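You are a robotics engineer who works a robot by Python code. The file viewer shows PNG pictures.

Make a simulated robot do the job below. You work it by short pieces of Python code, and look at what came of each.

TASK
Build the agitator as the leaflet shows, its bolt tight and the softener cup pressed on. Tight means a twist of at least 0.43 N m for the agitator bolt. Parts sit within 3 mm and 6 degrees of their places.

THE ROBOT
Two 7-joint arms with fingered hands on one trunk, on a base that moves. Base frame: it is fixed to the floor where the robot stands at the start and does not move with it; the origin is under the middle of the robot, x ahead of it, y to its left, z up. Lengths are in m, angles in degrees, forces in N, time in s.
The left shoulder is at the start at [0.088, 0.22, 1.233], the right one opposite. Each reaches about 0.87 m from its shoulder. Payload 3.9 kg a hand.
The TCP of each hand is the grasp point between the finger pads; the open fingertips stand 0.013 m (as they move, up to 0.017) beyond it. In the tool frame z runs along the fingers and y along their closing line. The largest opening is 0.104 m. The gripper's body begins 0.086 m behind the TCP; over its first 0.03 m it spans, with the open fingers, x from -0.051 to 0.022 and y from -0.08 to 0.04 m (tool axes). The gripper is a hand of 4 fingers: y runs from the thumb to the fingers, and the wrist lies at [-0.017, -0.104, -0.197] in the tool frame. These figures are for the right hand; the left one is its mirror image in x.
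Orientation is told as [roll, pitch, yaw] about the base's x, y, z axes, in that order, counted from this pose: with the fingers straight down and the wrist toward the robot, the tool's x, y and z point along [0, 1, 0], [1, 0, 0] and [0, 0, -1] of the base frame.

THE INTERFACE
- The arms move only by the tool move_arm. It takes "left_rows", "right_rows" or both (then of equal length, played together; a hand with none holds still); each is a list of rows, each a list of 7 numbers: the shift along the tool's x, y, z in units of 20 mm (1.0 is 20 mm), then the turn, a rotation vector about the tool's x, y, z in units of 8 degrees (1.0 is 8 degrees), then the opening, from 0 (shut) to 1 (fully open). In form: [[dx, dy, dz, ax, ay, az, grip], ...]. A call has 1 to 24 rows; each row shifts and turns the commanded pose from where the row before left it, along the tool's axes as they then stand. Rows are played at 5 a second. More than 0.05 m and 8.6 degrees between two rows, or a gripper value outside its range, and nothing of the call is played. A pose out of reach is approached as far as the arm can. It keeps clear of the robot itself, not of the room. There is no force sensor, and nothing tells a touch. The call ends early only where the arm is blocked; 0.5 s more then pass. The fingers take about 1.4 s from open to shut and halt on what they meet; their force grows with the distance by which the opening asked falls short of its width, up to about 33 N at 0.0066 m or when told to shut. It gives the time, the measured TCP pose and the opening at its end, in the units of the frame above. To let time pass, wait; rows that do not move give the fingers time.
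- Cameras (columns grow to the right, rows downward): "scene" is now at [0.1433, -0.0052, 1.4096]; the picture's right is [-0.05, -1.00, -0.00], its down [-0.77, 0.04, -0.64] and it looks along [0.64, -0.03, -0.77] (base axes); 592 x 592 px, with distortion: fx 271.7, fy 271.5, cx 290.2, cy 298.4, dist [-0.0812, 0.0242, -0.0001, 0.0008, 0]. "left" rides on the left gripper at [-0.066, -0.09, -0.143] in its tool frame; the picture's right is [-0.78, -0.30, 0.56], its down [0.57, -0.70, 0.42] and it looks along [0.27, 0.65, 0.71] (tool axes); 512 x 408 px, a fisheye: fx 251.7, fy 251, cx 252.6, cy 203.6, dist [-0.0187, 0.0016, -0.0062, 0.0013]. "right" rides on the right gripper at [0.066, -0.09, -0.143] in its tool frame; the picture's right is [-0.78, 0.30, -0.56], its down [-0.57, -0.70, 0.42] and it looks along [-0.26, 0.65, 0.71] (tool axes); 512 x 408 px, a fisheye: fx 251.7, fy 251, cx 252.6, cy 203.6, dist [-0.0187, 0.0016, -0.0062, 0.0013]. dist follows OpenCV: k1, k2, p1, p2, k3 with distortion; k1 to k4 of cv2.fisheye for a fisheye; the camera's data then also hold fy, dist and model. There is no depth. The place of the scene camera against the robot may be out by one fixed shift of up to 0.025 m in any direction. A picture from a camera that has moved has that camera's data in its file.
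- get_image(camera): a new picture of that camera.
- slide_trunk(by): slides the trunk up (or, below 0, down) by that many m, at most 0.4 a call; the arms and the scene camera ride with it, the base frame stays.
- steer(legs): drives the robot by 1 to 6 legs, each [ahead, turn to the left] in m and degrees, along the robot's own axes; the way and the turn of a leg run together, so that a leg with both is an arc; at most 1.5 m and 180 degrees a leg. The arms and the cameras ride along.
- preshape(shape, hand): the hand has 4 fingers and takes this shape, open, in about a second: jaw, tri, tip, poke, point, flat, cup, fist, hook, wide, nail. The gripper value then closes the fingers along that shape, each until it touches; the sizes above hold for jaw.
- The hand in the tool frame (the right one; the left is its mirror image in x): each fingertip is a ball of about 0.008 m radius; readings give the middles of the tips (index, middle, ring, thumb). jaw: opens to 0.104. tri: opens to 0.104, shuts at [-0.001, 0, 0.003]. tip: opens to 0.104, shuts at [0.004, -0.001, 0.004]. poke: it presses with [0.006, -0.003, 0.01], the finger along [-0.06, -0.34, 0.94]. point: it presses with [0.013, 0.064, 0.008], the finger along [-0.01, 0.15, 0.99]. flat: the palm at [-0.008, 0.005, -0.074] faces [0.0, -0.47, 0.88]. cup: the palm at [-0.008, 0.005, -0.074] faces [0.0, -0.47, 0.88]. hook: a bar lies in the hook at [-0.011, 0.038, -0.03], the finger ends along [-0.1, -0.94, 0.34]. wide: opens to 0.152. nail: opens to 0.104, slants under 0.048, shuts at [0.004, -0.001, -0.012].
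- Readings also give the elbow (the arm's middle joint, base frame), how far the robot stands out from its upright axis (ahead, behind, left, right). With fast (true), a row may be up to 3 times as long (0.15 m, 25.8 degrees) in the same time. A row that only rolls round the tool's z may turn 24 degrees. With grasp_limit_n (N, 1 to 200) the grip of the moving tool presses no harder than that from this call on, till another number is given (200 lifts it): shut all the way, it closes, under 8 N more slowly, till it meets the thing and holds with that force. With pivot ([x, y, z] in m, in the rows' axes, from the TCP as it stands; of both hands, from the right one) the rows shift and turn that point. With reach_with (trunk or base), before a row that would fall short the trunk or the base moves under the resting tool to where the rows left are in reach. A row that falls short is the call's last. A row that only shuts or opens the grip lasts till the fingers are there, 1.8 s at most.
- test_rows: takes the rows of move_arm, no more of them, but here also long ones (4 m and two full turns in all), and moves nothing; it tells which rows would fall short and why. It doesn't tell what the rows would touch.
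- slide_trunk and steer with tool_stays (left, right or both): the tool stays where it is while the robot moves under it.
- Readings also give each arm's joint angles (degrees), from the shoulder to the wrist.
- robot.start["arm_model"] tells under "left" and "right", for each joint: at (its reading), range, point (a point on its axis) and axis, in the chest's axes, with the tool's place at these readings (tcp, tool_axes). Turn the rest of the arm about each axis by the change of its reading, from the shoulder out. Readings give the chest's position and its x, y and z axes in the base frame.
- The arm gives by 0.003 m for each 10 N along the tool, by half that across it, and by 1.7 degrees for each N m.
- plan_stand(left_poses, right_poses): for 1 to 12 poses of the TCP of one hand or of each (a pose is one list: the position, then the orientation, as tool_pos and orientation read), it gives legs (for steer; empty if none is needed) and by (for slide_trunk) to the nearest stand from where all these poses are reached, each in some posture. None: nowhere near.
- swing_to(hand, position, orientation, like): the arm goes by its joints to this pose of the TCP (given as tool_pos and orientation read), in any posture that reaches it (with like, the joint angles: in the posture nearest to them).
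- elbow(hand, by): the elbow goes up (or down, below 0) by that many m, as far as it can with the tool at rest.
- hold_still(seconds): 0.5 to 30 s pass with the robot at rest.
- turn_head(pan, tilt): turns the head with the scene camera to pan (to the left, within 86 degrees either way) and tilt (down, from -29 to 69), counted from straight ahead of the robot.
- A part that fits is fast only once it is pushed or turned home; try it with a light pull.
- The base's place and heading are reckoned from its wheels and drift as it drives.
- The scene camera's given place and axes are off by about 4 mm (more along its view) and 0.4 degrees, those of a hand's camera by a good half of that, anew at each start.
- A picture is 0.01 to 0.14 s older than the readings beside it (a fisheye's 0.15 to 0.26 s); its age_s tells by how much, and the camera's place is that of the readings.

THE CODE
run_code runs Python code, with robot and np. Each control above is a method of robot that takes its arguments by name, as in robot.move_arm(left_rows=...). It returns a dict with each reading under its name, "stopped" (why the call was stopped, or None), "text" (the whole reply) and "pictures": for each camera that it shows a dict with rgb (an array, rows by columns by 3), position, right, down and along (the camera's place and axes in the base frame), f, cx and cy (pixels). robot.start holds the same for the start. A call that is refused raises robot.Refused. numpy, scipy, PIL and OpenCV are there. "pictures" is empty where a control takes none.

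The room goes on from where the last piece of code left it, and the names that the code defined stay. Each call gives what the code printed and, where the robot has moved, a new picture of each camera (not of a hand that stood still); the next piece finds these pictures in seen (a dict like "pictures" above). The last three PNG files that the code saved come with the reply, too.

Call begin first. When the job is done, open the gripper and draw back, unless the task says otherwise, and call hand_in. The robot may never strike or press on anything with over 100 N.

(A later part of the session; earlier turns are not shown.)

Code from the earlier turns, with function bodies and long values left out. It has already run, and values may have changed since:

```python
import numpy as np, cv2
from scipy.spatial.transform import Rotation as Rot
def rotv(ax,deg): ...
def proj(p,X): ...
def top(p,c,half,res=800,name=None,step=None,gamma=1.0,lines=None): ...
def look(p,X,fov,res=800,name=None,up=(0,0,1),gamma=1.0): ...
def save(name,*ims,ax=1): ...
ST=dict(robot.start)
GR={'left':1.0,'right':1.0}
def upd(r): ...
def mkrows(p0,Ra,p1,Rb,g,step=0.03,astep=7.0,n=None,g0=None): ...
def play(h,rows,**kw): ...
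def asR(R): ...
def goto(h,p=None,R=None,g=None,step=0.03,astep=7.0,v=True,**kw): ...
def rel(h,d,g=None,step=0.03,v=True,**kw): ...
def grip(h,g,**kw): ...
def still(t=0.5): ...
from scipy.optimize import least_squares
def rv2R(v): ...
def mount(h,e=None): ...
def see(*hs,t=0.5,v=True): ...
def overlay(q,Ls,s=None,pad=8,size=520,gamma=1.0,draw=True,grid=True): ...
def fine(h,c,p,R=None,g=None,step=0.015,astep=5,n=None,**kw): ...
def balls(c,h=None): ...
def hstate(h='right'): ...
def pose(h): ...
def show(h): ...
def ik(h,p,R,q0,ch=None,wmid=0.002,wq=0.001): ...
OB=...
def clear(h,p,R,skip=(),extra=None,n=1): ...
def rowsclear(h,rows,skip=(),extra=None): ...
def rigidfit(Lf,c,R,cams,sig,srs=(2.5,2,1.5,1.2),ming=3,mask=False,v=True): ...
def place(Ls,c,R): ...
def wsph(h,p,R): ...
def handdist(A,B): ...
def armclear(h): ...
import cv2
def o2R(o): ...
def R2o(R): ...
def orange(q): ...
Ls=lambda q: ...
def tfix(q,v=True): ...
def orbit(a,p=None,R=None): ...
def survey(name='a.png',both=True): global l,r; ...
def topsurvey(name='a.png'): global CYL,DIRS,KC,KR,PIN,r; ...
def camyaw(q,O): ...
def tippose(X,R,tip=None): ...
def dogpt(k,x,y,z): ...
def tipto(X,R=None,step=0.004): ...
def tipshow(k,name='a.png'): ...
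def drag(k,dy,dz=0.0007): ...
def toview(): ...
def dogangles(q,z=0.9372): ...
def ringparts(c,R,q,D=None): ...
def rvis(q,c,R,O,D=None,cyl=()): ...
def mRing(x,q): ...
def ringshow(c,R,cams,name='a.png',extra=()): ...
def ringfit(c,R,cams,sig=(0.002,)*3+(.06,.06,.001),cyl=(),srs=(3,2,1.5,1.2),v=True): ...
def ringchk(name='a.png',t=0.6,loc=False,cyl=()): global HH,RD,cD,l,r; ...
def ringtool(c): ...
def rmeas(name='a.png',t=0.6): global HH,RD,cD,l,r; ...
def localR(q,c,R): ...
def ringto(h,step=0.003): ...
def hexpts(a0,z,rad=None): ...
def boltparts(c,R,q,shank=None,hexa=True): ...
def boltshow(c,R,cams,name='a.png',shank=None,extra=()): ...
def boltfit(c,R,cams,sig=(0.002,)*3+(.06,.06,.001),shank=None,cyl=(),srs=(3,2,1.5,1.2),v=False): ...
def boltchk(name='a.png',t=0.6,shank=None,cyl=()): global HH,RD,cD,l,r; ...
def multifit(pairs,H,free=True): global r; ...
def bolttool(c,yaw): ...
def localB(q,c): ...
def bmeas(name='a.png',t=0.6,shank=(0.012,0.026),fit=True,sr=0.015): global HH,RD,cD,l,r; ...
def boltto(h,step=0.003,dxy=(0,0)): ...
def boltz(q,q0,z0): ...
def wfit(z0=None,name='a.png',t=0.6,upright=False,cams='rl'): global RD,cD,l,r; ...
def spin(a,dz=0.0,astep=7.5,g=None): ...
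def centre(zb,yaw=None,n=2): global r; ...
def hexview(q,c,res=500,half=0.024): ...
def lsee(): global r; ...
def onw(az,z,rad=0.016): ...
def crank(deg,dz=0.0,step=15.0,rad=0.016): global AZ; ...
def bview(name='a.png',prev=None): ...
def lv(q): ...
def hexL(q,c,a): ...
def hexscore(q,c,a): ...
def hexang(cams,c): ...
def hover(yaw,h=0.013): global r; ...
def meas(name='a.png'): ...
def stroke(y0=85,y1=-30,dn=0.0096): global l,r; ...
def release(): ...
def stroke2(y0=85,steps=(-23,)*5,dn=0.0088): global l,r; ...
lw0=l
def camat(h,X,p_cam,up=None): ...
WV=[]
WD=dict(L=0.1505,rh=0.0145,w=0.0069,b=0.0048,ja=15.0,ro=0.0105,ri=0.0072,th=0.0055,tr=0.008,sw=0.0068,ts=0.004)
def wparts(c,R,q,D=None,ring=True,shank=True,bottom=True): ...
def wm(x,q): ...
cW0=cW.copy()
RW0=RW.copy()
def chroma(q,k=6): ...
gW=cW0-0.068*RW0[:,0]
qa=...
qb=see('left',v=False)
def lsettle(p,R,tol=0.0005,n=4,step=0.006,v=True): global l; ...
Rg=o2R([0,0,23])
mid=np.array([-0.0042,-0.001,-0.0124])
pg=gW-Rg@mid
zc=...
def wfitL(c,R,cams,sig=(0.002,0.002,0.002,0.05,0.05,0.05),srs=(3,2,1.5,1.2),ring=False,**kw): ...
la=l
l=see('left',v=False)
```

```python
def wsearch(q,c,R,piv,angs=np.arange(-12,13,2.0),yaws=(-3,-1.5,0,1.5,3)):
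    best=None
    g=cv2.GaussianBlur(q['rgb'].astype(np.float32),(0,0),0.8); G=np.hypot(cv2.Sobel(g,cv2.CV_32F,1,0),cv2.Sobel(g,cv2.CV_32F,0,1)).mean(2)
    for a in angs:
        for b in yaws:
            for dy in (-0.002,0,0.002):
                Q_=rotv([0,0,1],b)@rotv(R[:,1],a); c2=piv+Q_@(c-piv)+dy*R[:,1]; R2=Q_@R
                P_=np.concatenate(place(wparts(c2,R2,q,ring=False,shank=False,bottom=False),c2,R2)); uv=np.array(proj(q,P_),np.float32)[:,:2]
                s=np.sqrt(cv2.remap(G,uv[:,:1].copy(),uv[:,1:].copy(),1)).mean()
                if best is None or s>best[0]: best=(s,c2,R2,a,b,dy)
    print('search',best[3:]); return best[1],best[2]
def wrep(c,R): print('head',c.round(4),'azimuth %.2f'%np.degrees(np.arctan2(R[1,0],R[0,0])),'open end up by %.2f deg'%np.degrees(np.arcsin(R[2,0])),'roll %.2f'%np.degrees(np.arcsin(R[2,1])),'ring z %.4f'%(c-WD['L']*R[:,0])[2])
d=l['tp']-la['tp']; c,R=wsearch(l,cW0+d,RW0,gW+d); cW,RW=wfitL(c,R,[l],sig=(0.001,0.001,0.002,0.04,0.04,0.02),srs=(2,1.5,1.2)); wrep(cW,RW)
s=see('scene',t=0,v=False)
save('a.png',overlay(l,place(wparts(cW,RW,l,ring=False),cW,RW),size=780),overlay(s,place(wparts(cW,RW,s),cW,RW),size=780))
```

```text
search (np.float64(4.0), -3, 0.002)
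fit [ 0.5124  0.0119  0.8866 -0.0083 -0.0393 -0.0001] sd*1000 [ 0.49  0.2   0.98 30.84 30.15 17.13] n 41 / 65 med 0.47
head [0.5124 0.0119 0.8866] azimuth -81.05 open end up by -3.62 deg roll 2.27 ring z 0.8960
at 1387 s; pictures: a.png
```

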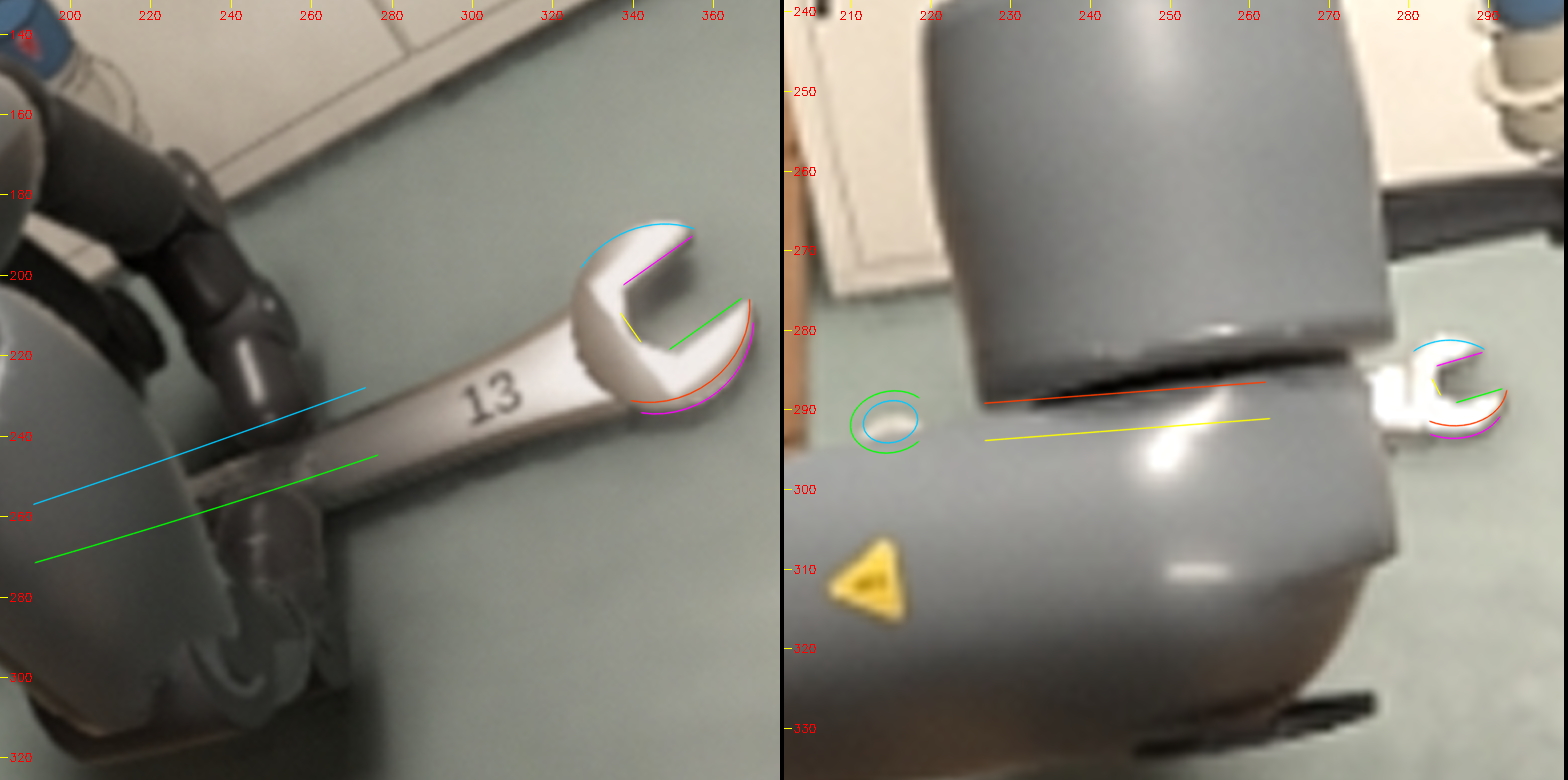

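```python
tr_,Rr_=mount('right'); WL=wsph('left',*pose('left')); q0=ST['right_joint angles']
for p,o in (([0.50,-0.06,0.94],[0,-45,15]),([0.48,-0.05,0.94],[-10,-45,40]),([0.47,-0.05,0.94],[-15,-40,60]),([0.49,-0.06,0.94],[-15,-40,80]),([0.47,-0.04,0.935],[-15,-45,50])):
    R=o2R(o); p=np.array(p); pc=p+R@tr_; Rc=R@Rr_; d=Rc.T@(gW-pc)
    print(p,o,'cam',pc.round(3),'dist %.3f'%np.linalg.norm(d),'off',np.degrees(np.arctan2(d[:2],d[2])).round(0),clear('right',p,R,skip=('ring',),n=2),'hand',handdist(WL,wsph('right',p,R)),ik('right',p,R,q0))
```

```text
[ 0.5  -0.06  0.94] [0, -45, 15] cam [ 0.323 -0.036  0.978] dist 0.232 off [-39.  -0.] [('table', 0.03), ('bolt', 0.037)] hand 0.006659360683165912 (array([ 32.,  63., -70., 130., -38., -59.,  99.]), 0.0, array([ 0.18, -0.45,  1.03]), array([ 0.3 , -0.13,  1.01]))
[ 0.48 -0.05  0.94] [-10, -45, 40] cam [ 0.302 -0.079  0.968] dist 0.267 off [-28.  -0.] [('table', 0.03), ('bolt', 0.047)] hand -0.00034597723148948635 (array([  85.,   76., -104.,  142.,  155.,   54.,  -70.]), 0.0, array([ 0.24, -0.44,  1.22]), array([ 0.31, -0.17,  1.01]))
[ 0.47 -0.05  0.94] [-15, -40, 60] cam [ 0.307 -0.125  0.975] dist 0.295 off [-19.   1.] [('table', 0.031), ('bolt', 0.05)] hand -0.00021567615260067487 (array([  90.,   82., -109.,  141.,  143.,   31.,  -65.]), 0.0, array([ 0.22, -0.46,  1.24]), array([ 0.34, -0.21,  1.02]))
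[ 0.49 -0.06  0.94] [-15, -40, 80] cam [ 0.363 -0.186  0.975] dist 0.312 off [-16.   3.] [('bolt', 0.019), ('table', 0.031)] hand 0.018905156086511367 (array([ 15.,  61., -24., 126., 106., -29., -54.]), 0.0, array([ 0.14, -0.47,  1.02]), array([ 0.42, -0.26,  1.02]))
[ 0.47  -0.04   0.935] [-15, -45, 50] cam [ 0.295 -0.087  0.957] dist 0.274 off [-23.   1.] [('table', 0.025), ('bolt', 0.052)] hand -0.0019180187805227737 (array([  83.,   77., -104.,  143.,  148.,   48.,  -71.]), 0.0, array([ 0.24, -0.45,  1.21]), array([ 0.31, -0.18,  1.  ]))
at 1387 s; pictures: none, as the robot has not moved
```

```python
lb=l
grip('left',0.0,grasp_limit_n=12); still(0.8); hstate('left'); lc=see('left',v=False)
play('left',[[0,0,-0.25,0,0,0,0]]*2); l=see('left',v=False); print(l['tp'].round(4)); hstate('left')
def lcrop(q,box=(215,175,385,290),s=4.6): 
    im=q['rgb'][box[1]:box[3],box[0]:box[2]]; im=(255*(im/255.)**0.75).astype(np.uint8); return cv2.resize(im,None,fx=s,fy=s,interpolation=cv2.INTER_CUBIC)
save('a.png',np.vstack([np.hstack([lcrop(la),lcrop(lb)]),np.hstack([lcrop(lc),lcrop(l)])]))
```

```text
left gap 0.0042 tips [[-0.0078, 0.0068, -0.0117], [0.0111, -0.0022, -0.0563], [0.0304, -0.0045, -0.0627], [0.0003, -0.0147, -0.0117]]
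t 1388.5 gap 0.0028 tips mm [[-7.6, 5.8, -12.5], [12.0, -2.3, -56.9], [30.3, -5.6, -64.1], [1.0, -14.7, -12.7]]
[0.4988 0.0841 0.8942]
t 1390.3 gap 0.003 tips mm [[-7.6, 5.8, -12.5], [12.0, -2.3, -56.9], [30.3, -5.6, -64.1], [-0.3, -15.3, -12.1]]
at 1390 s; pictures: scene, left, a.png
```

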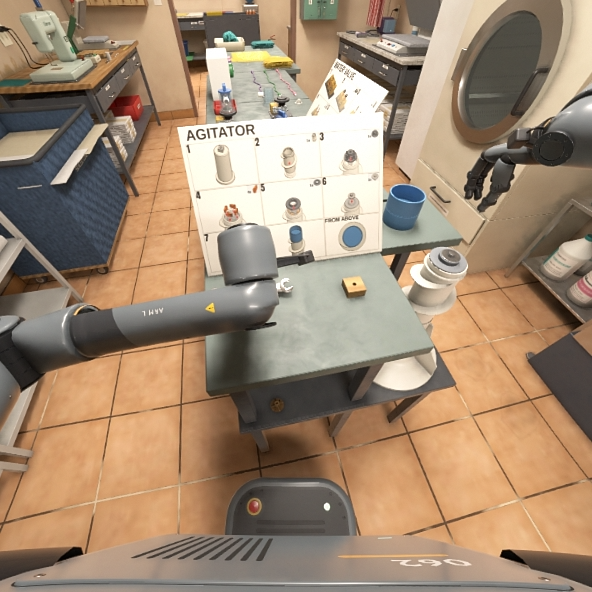

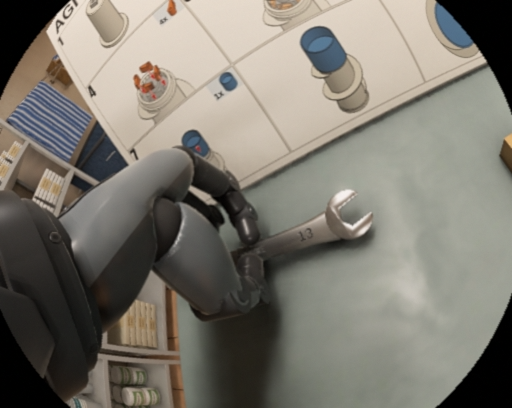

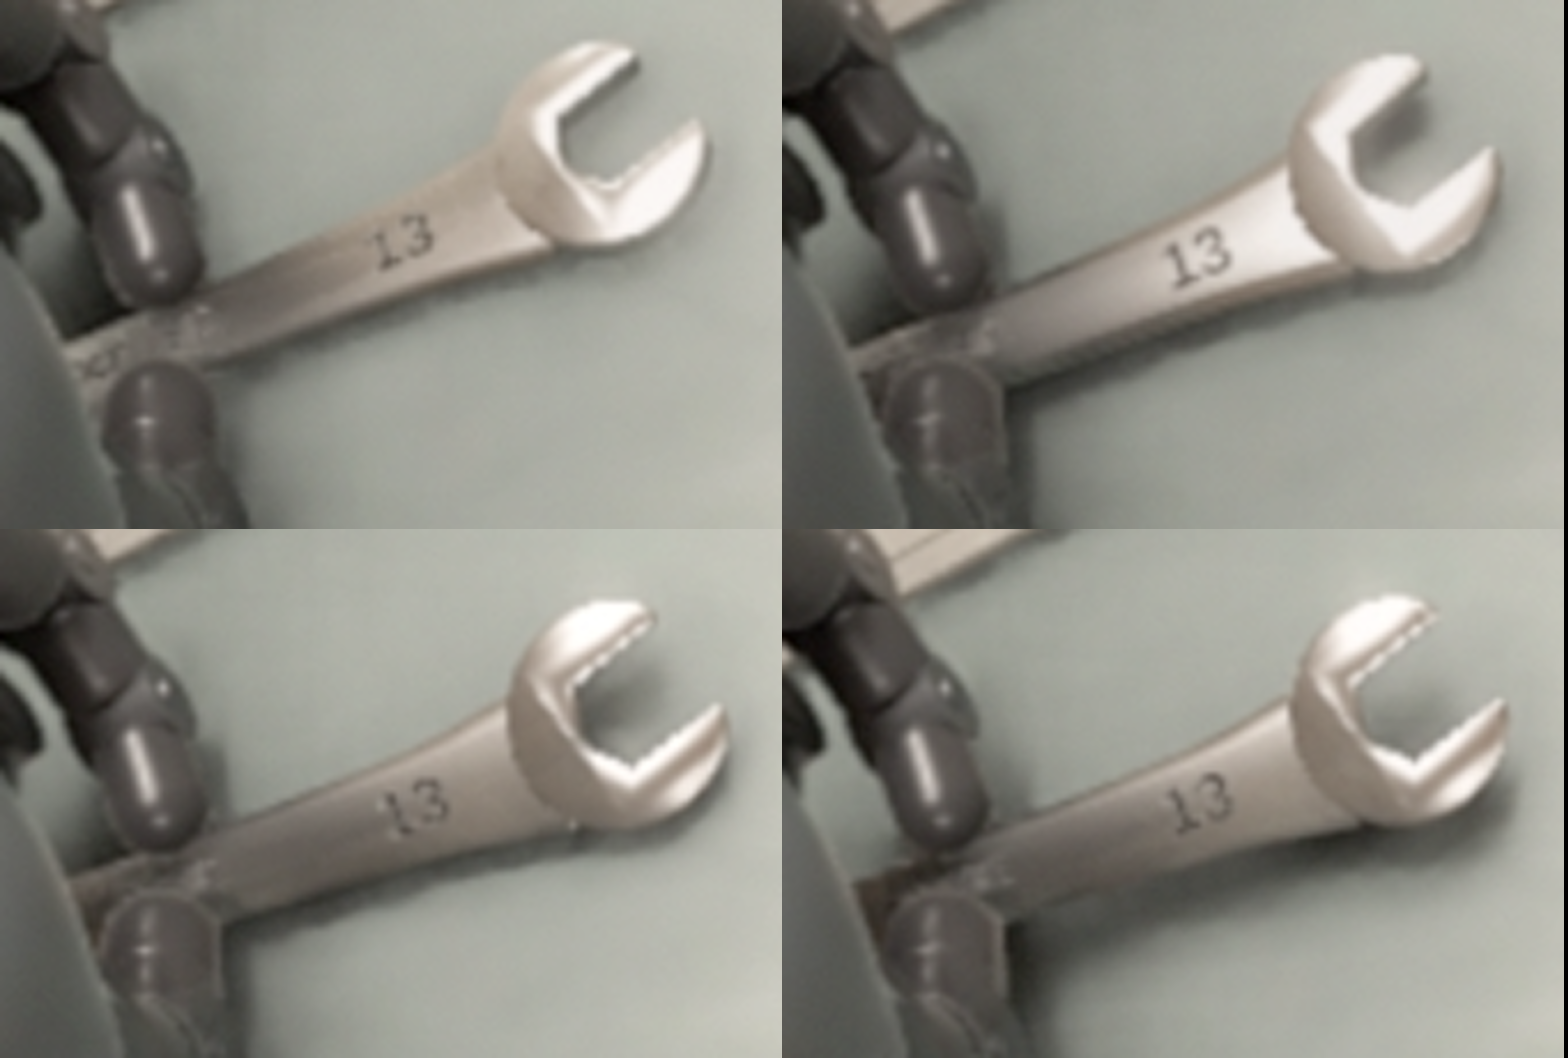

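```python
def wscore(q,c,R,**kw):
    if 'Gm' not in q:
        g=cv2.GaussianBlur(q['rgb'].astype(np.float32),(0,0),0.8); q['Gm']=np.hypot(cv2.Sobel(g,cv2.CV_32F,1,0),cv2.Sobel(g,cv2.CV_32F,0,1)).mean(2)
    P_=np.concatenate(place(wparts(c,R,q,ring=False,shank=False,bottom=False),c,R)); uv=np.array(proj(q,P_),np.float32)[:,:2]
    return np.sqrt(cv2.remap(q['Gm'],uv[:,:1].copy(),uv[:,1:].copy(),1)).mean()
# hand-picked points in the last crop: jaw tips and slot corners
box=(215,175); sc=4.6
pk=np.array([[1436-782,615-529],[1505-782,700-529],[1352-782,690-529],[1410-782,765-529]])/sc+box-0.4
J=rotv([0,0,1],15); xt=0.0128; PM=np.array([[xt,0.0068,0.00275],[xt,-0.0068,0.00275],[-0.003,0.0068,0.00275],[-0.003,-0.0068,0.00275]])@J.T
pin=l['tp']+l['tR']@np.array([-0.004,-0.0045,-0.007])
def F(x):
    R=rv2R(x[3:])@RW0; c=x[:3]; return np.r_[(np.array(proj(l,PM@R.T+c))[:,:2]-pk).ravel(),(c-0.068*R[:,0]-pin)/0.001]
x=least_squares(F,np.r_[cW0+[0,0,0.018],0,0,0]+np.r_[0,0,0,RW0[:,0]*0.5]).x; cW,RW=x[:3],rv2R(x[3:])@RW0; wrep(cW,RW)
cW,RW=wfitL(cW,RW,[l],sig=(0.001,0.001,0.001,0.04,0.04,0.04),srs=(1.5,1.2)); wrep(cW,RW)
s=see('scene',t=0,v=False)
save('a.png',overlay(l,place(wparts(cW,RW,l,ring=False),cW,RW),size=780),overlay(s,place(wparts(cW,RW,s),cW,RW),size=780))
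save('b.png',*[top(q,[0.512,-0.135,0.898],0.04,res=520) for q in (lw0,WV[0],s)])
```

```text
head [0.5095 0.0117 0.8944] azimuth -78.56 open end up by -5.59 deg roll 25.76 ring z 0.9089
fit [ 0.5096  0.0113  0.8946 -0.0181  0.0371  0.0123] sd*1000 [ 0.25  0.21  0.55 33.08 24.54 21.25] n 52 / 59 med 0.23
head [0.5096 0.0113 0.8946] azimuth -78.06 open end up by -5.01 deg roll 23.50 ring z 0.9076
at 1390 s; pictures: a.png, b.png
```

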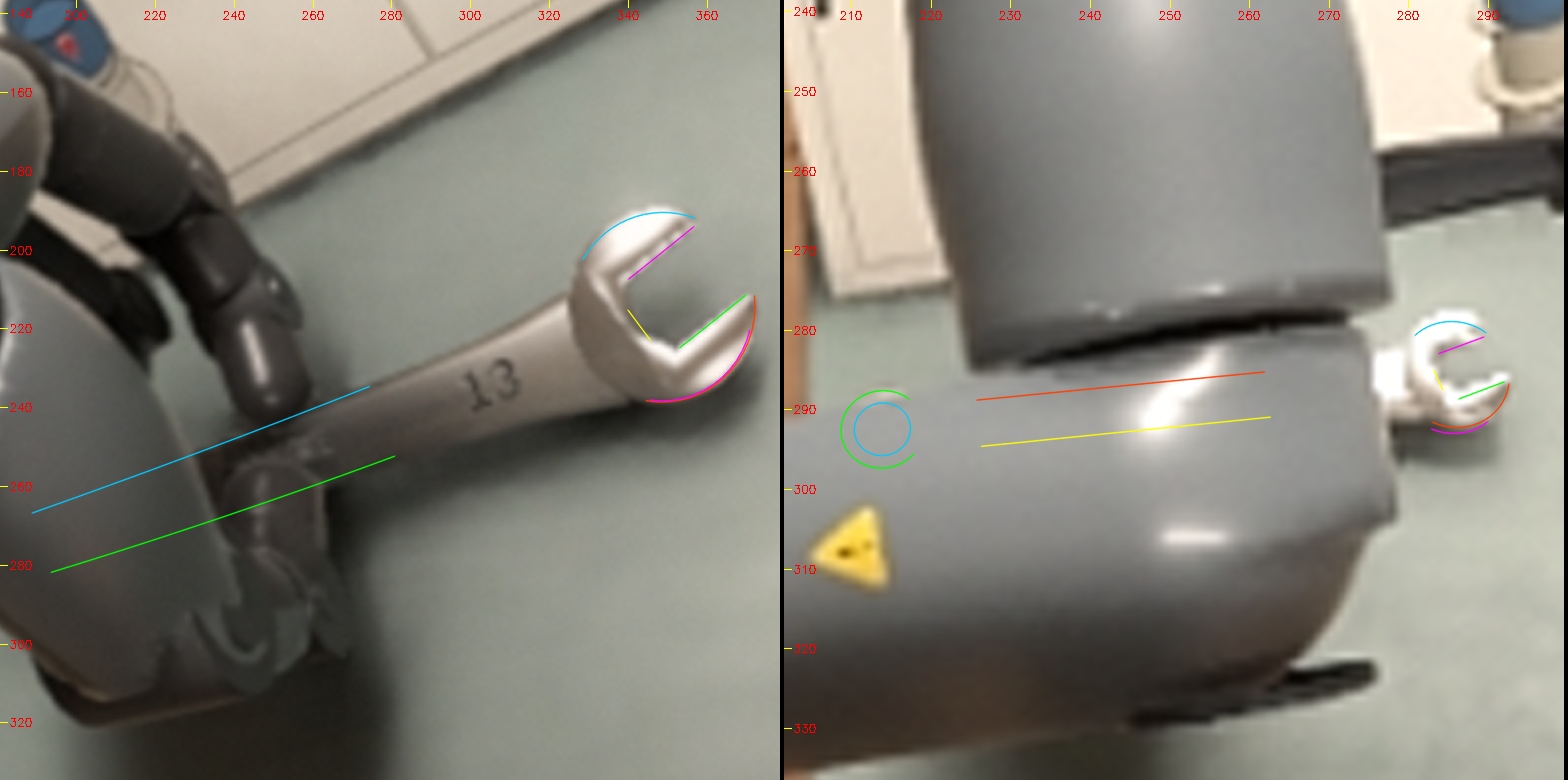

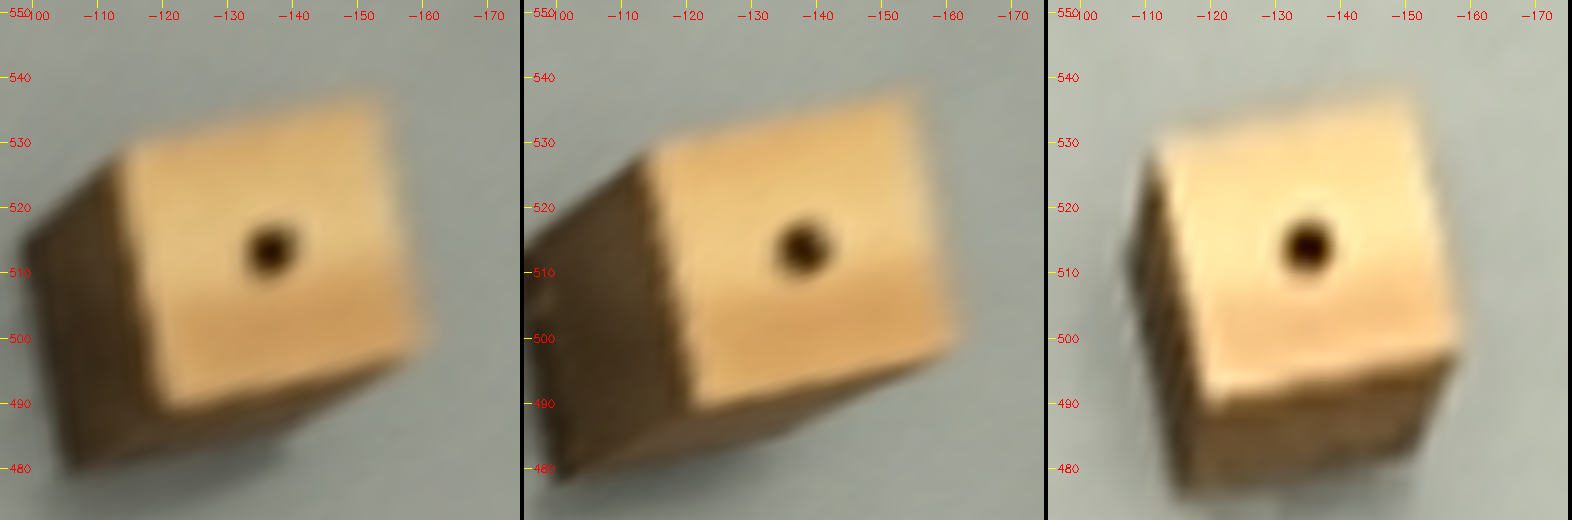

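```python
ex=np.array([np.cos(np.radians(11.8)),np.sin(np.radians(11.8)),0]); ey=np.array([-ex[1],ex[0],0]); BK=np.array([0.512,-0.1345,0.900])
OB['bolt']=('cyl',[0.512,-0.1345],0.029,0.87,0.901); OB.pop('ring',None)
hc,hR=l['tR'].T@(cW-l['tp']),l['tR'].T@RW
Q_=rotv(ex,-10.0); print((Q_@RW)[:,0]); R1=Q_@l['tR']
head=BK+0.014*ey+[0,0,0.0035+0.018]; p1=head-R1@hc
pA=l['tp']+[0,0,0.025]
rows=mkrows(l['tp'],l['tR'],pA,l['tR'],0.0,0.008,4)+mkrows(pA,l['tR'],np.r_[pA[:2],p1[2]+0.004],R1,0.0,0.008,2.5)
print(p1,rowsclear('left',rows)); play('left',rows); l=see('left',v=False); hstate('left'); q1=l
rows=mkrows(l['tp'],l['tR'],p1+[0,0,0.004],R1,0.0,0.012,3); print(rowsclear('left',rows)); play('left',rows); l=see('left'); hstate('left'); show('left'); print(armclear('left'))
c,R=l['tp']+l['tR']@hc,l['tR']@hR; cW,RW=wfitL(c,R,[l],sig=(0.001,0.001,0.001,0.04,0.04,0.04),srs=(2,1.5,1.2)); wrep(cW,RW)
save('a.png',np.hstack([lcrop(q1),lcrop(l)]))
```

```text
[ 0.206  -0.9747  0.0871]
[ 0.4985 -0.0492  0.9084] {'table': 0.016}
t 1392.8 gap 0.0029 tips mm [[-7.7, 8.6, -9.7], [11.5, -3.1, -51.6], [29.7, -6.0, -58.9], [-1.4, -12.0, -13.7]]
{'table': 0.03}
[left #662] n=73 res=0.08 corr mm [-1.2  0.6  1.1] yaw 0.06 sd [0.07 0.07 0.1 ] tool [ 0.4972 -0.0498  0.9115] [-9.99  1.99 22.93]
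t 1396.3 gap 0.0047 tips mm [[-8.9, 7.7, -10.5], [11.5, -3.1, -51.6], [30.5, -5.7, -59.4], [-0.7, -14.4, -14.2]]
left pos [ 0.4983 -0.0505  0.9104] ori [-10.    2.   22.8] gap 0.0047 q [54.7, 26.5, -64.4, 113.5, 25.2, -103.8, 107.0] elb [0.306 0.287 1.016] t 1396.3
('table', 0.115)
fit [ 0.5076 -0.1217  0.9248 -0.0026 -0.0004  0.0001] sd*1000 [ 0.44  0.19  0.73 35.11 37.28 29.27] n 29 / 63 med 0.39
head [ 0.5076 -0.1217  0.9248] azimuth -78.05 open end up by 5.35 deg roll 23.45 ring z 0.9109
at 1396 s; pictures: scene, left, a.png
```

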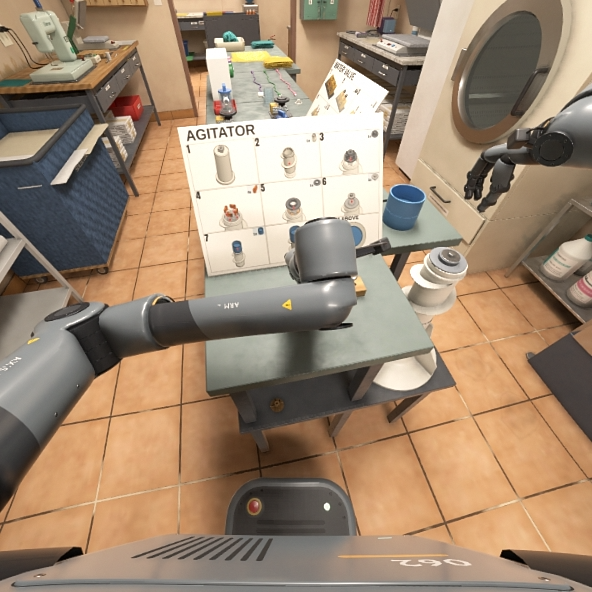

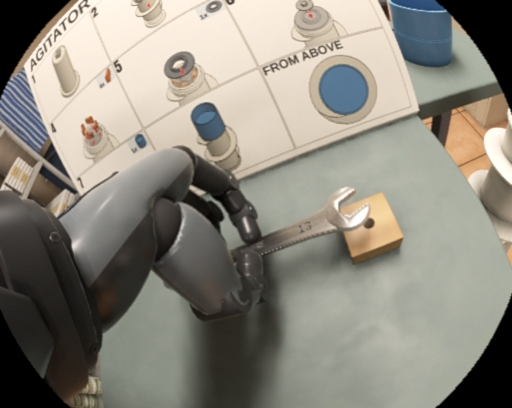

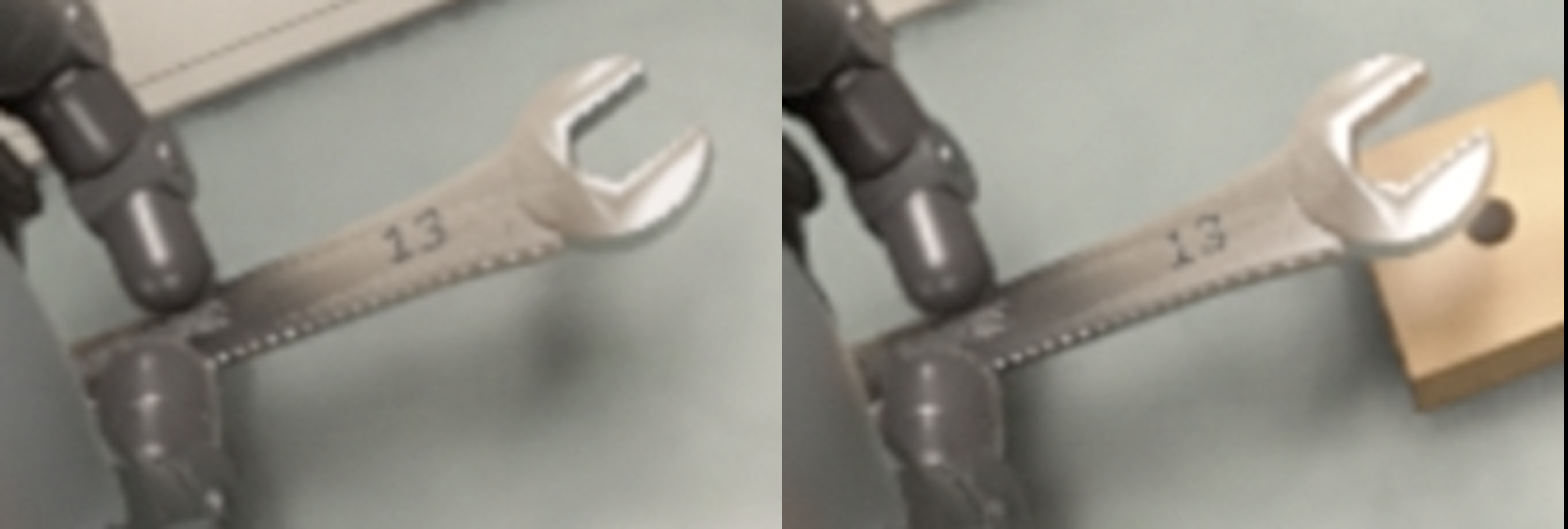

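```python
def wsearch2(q,c,R,rolls=(-40,-30,-20,-10,0,10),pit=(-6,-4,-2,0,2,4,6),yaws=(-3,-1.5,0,1.5,3),piv=-0.068):
    best=None; pv=c+piv*R[:,0]
    for a in rolls:
        for b in pit:
            for y in yaws:
                for dy in (-0.002,0,0.002):
                    R2=rotv([0,0,1],y)@R@rotv([0,1,0],b)@rotv([1,0,0],a); c2=pv-piv*R2[:,0]+dy*R[:,1]; s_=wscore(q,c2,R2)
                    if best is None or s_>best[0]: best=(s_,c2,R2,a,b,y,dy)
    print('search',best[0],best[3:]); return best[1],best[2]
c,R=wsearch2(l,cW,RW); cW,RW=wfitL(c,R,[l],sig=(0.001,0.001,0.001,0.05,0.05,0.04),srs=(2,1.5,1.2)); wrep(cW,RW)
pv=cW-0.068*RW[:,0]; print('pinch point',pv.round(4)); qa=l
dz=pv[2]-0.8965
fine('left',l,l['tp']+[0.002,0,-dz],step=0.004); l=see('left',v=False); hstate('left'); print(l['tp'].round(4))
save('a.png',overlay(qa,place(wparts(cW,RW,qa,ring=False),cW,RW),size=780),lcrop(l))
```

```text
search 10.778353 (10, 6, 3, 0.002)
fit [ 0.5153 -0.1194  0.9191  0.0114  0.009  -0.0386] sd*1000 [ 0.45  0.21  0.75 37.64 44.47 25.55] n 34 / 57 med 0.24
head [ 0.5153 -0.1194  0.9191] azimuth -74.87 open end up by -0.93 deg roll 33.13 ring z 0.9215
pinch point [ 0.4976 -0.0537  0.9202]
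t 1398.4 gap 0.0054 tips mm [[-8.1, 6.8, -12.3], [11.5, -3.1, -51.6], [30.5, -5.7, -59.4], [0.2, -14.4, -14.1]]
[ 0.4991 -0.0486  0.8892]
at 1398 s; pictures: scene, left, a.png
```

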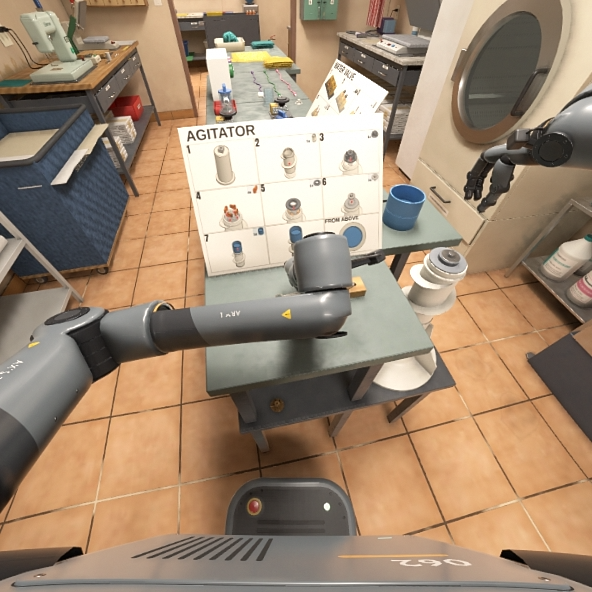

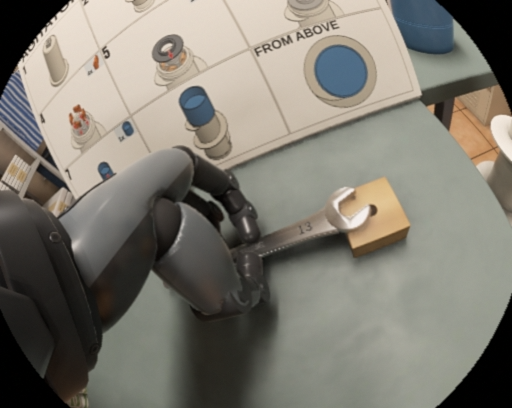

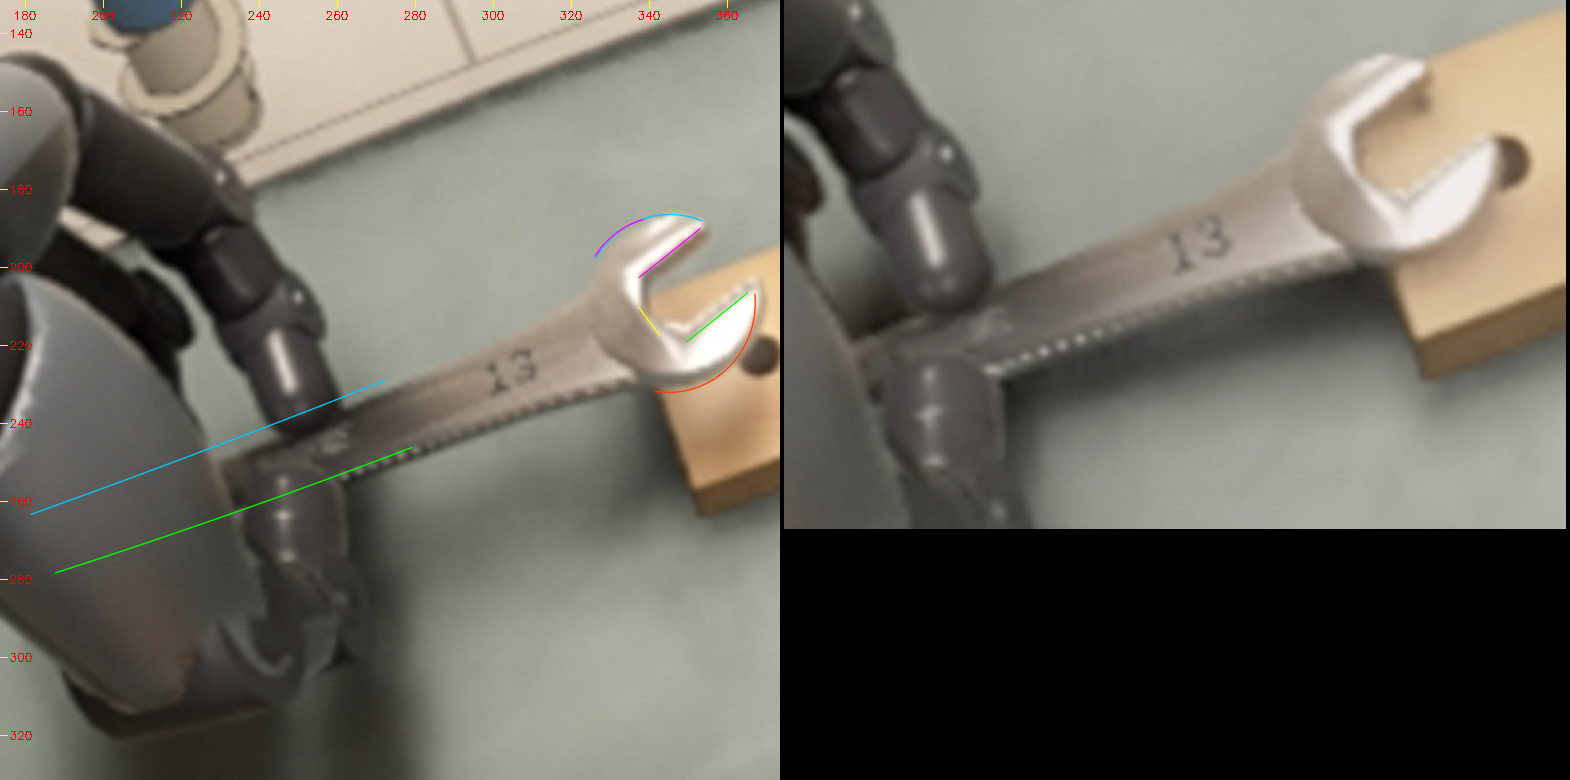

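```python
play('left',[[0,0,0,0,0,0,g] for g in (0.05,0.08,0.11,0.14,0.17,0.2,0.24,0.28)]); GR['left']=0.28; qa=see('left',v=False)
rel('left',[0,0,0.03],step=0.008); qb=see('left',v=False)
goto('left',[0.495,-0.045,0.96],[0,-20,0]); qc=see('left',v=False)
goto('left',[0.49,-0.03,0.96],[5,-40,-25]); qd=see('left',v=False); l=qd
c=np.array([0.5105,-0.1205,0.9035]); R=rotv([0,0,1],-78.2)@rotv([0,1,0],-7)
WV2=[qa,qb,qc,qd]
save('a.png',np.vstack([np.hstack([np.array(overlay(q,place(wparts(c,R,q),c,R),size=600))[:600,:600] for q in pr]) for pr in (WV2[:2],WV2[2:])]))
```

```text
left pos [ 0.4995 -0.0498  0.9176] ori [-10.    2.2  22.9] gap 0.0291 q [55.2, 26.5, -63.6, 113.6, 25.9, -104.2, 106.6] elb [0.304 0.285 1.019] t 1402.8
left pos [ 0.4949 -0.0453  0.961 ] ori [  0.4 -19.6  -0.1] gap 0.0291 q [62.9, 35.1, -75.5, 123.5, 11.6, -97.9, 93.4] elb [0.318 0.318 1.063] t 1404.7
   err mm [-0.1 -0.3  1. ] deg 0.55
left pos [ 0.4896 -0.0309  0.9588] ori [  5.1 -39.9 -25.3] gap 0.0291 q [58.3, 53.6, -87.6, 129.6, -22.2, -68.3, 96.0] elb [0.274 0.401 1.082] t 1406.8
   err mm [-0.4 -0.9 -1.2] deg 0.29
at 1407 s; pictures: scene, left, a.png
```

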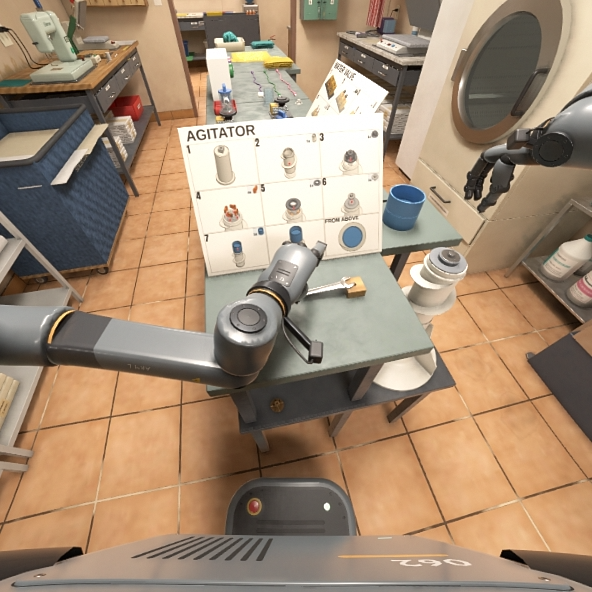

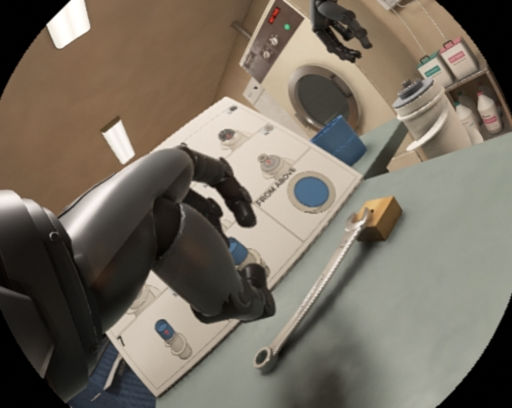

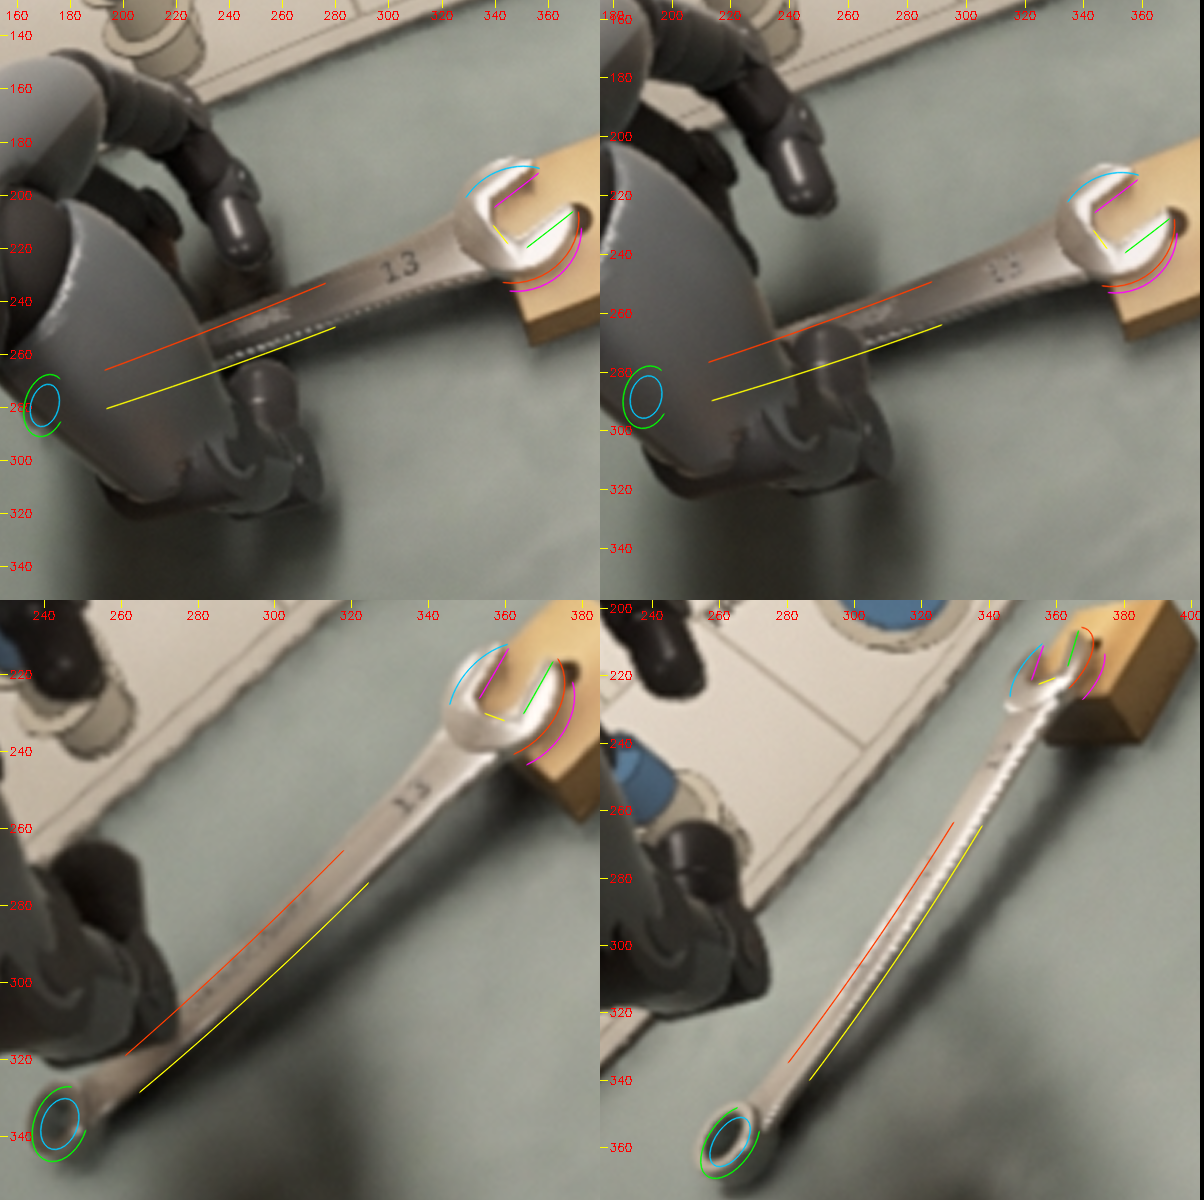

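```python
c=np.array([0.5125,-0.118,0.904]); R=rotv([0,0,1],-77.5)@rotv([0,1,0],-7)
def Lf(q): return wparts(c,R,q,ring=(q is qd),shank=False)
cW,RW=rigidfit(Lf,c,R,WV2[1:],(0.002,0.002,0.001,0.01,0.01,0.02),srs=(2.5,2,1.5,1.2)); wrep(cW,RW); cW1,RW1=cW.copy(),RW.copy()
save('a.png',np.vstack([np.hstack([np.array(overlay(q,place(wparts(cW,RW,q),cW,RW),size=600))[:600,:600] for q in pr]) for pr in (WV2[:2],WV2[2:])]))
goto('left',[0.495,-0.055,0.96],[-7,0,12])
upd(robot.preshape(shape='tri',hand='left')); GR['left']=1.0
T_=[]
for g in (0.3,0.16,0.12,0.08,0.12,0.3):
    grip('left',g)
```

```text
fit [ 0.5133 -0.1196  0.9032  0.0021  0.0027 -0.0191] sd*1000 [0.13 0.09 0.15 2.76 5.62 4.14] n 206 / 243 med 0.23
head [ 0.5133 -0.1196  0.9032] azimuth -78.58 open end up by 6.85 deg roll -0.12 ring z 0.8854
left pos [ 0.4947 -0.0536  0.9609] ori [-7.3 -0.1 12.1] gap 0.0291 q [63.8, 32.1, -64.6, 118.5, 34.7, -101.4, 100.8] elb [0.328 0.299 1.068] t 1410.0
   err mm [-0.3  1.4  0.9] deg 0.33
left gap 0.0314 tips [[-0.0083, 0.0228, 0.0036], [0.0108, 0.0229, 0.0029], [0.03, -0.0064, -0.0543], [0.001, -0.0236, 0.0028]]
left gap 0.0179 tips [[-0.0075, 0.0126, 0.0032], [0.0108, 0.0136, 0.0029], [0.0299, -0.007, -0.0556], [-0.0005, -0.014, 0.001]]
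left gap 0.0115 tips [[-0.0084, 0.0139, 0.0038], [0.0107, 0.0149, 0.0037], [0.0303, -0.0074, -0.0545], [-0.0001, -0.0151, 0.0036]]
left gap 0.0092 tips [[-0.0076, 0.0089, 0.0032], [0.011, 0.0099, 0.0012], [0.0299, -0.0076, -0.0556], [-0.0013, -0.0057, 0.001]]
left gap 0.0127 tips [[-0.0075, 0.014, 0.0046], [0.0111, 0.0144, 0.0039], [0.0299, -0.007, -0.0535], [-0.0003, -0.0152, 0.0029]]
left gap 0.0308 tips [[-0.0087, 0.0235, 0.0039], [0.0106, 0.0228, 0.0047], [0.0299, -0.007, -0.0535], [0.0002, -0.0246, 0.003]]
at 1418 s; pictures: scene, left, a.png
```

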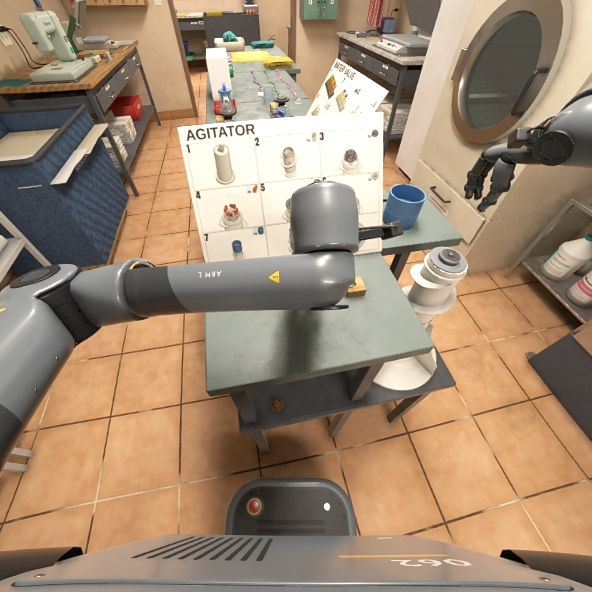

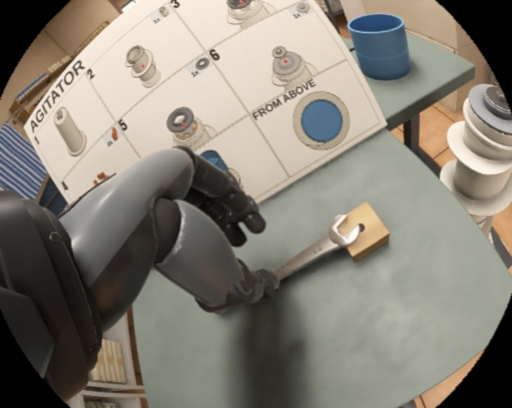

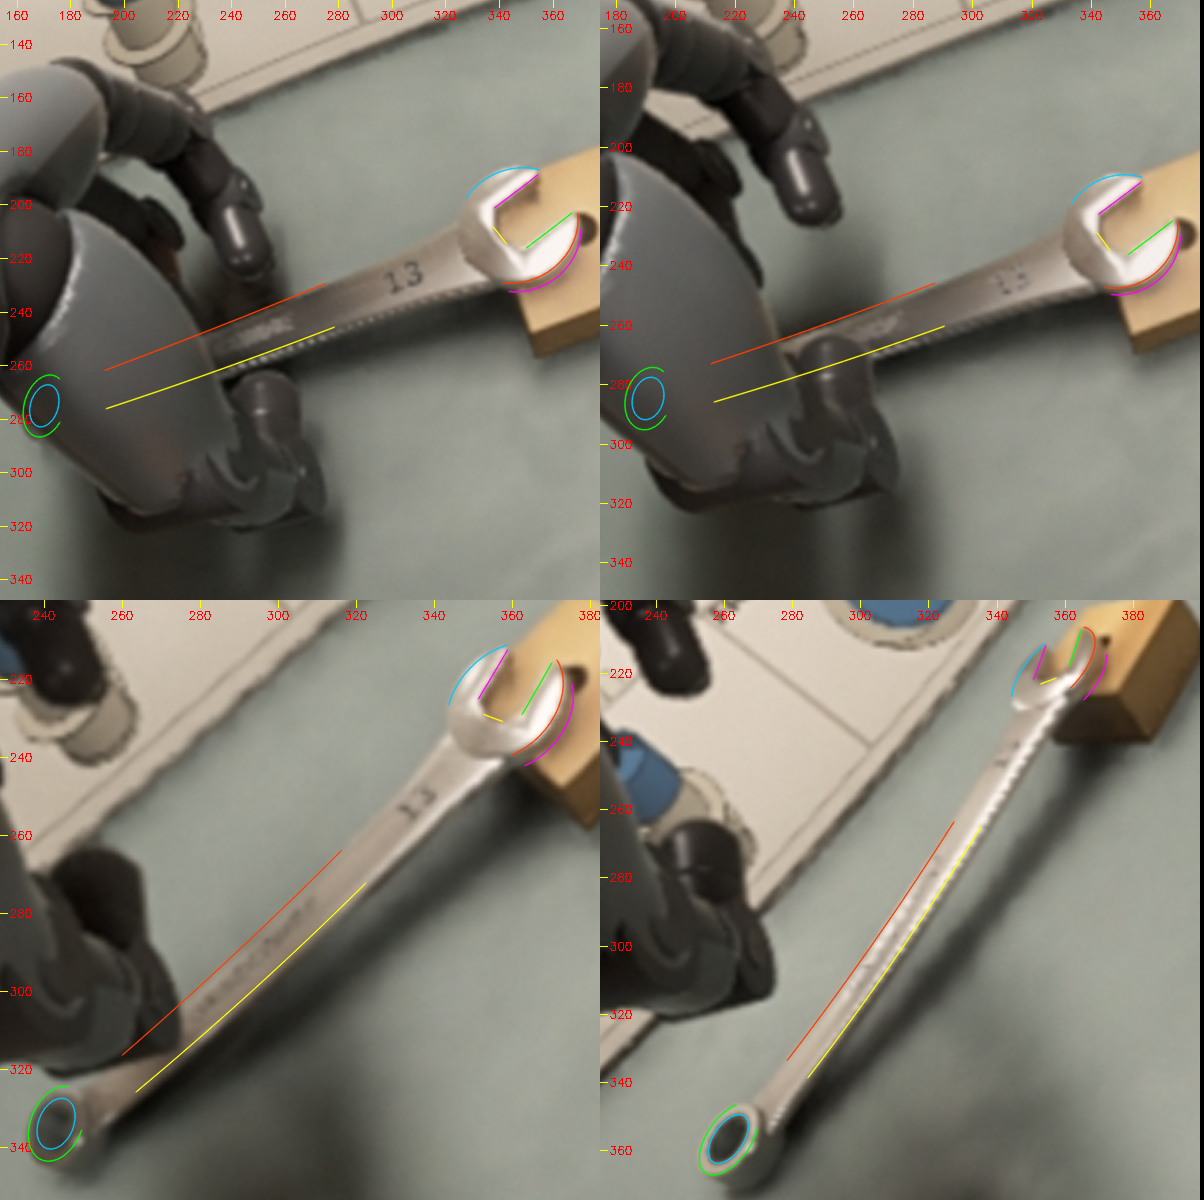

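```python
Rg=RW1@np.diag([-1,1,-1.0])@rotv([1,0,0],-1.5)
gW=cW1+RW1@np.array([-0.061,-0.0005,0]); pg=gW-Rg@np.array([0.0005,-0.0003,0.0024]); print(R2o(Rg),pg,(Rg@np.array([0,0.029,0.001])).round(4))
l=see('left',v=False); fine('left',l,pg+[0,0,0.02],Rg,step=0.012); l=see('left',v=False); fine('left',l,pg+[0,0,0.004],Rg,step=0.008); l=see('left',v=False); lsettle(pg,Rg,tol=0.0006,n=5)
print([(RW1.T@(b-cW1)*1000).round(1) for b in balls(l)]); show('left'); print(armclear('left'))
grip('left',0.2); l=see('left',v=False); print([(RW1.T@(b-cW1)*1000).round(1) for b in balls(l)])
save('a.png',overlay(l,place(wparts(cW1,RW1,l,ring=False),cW1,RW1),size=780),lcrop(l))
```

```text
[-6.8551 -1.3645 11.5871] [ 0.5011 -0.0605  0.8983] [ 0.0284  0.0057 -0.0003]
settled, err mm [-0.04  0.07  0.09] deg [-0.05  0.05  0.02] sd [0.1  0.07 0.11]
[array([-51.9,  23.3,  -0.8]), array([-71.2,  22.6,  -1.6]), array([-90.5,  -8.6,  55.8]), array([-60.8, -24.8,  -1.1])]
left pos [ 0.5024 -0.062   0.898 ] ori [-6.9 -1.3 11.7] gap 0.0309 q [60.3, 30.4, -71.9, 113.4, 27.1, -94.5, 102.3] elb [0.316 0.299 1.045] t 1423.0
('table', 0.132)
left gap 0.0194 tips [[-0.0082, 0.0189, 0.0033], [0.0112, 0.0174, 0.0038], [0.0299, -0.007, -0.0535], [-0.0002, -0.019, 0.0033]]
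[array([-52.4,  18.7,  -0.3]), array([-71.8,  17.2,  -0.8]), array([-90.5,  -8.6,  55.8]), array([-60.7, -19.6,  -0.7])]
at 1425 s; pictures: scene, left, a.png
```

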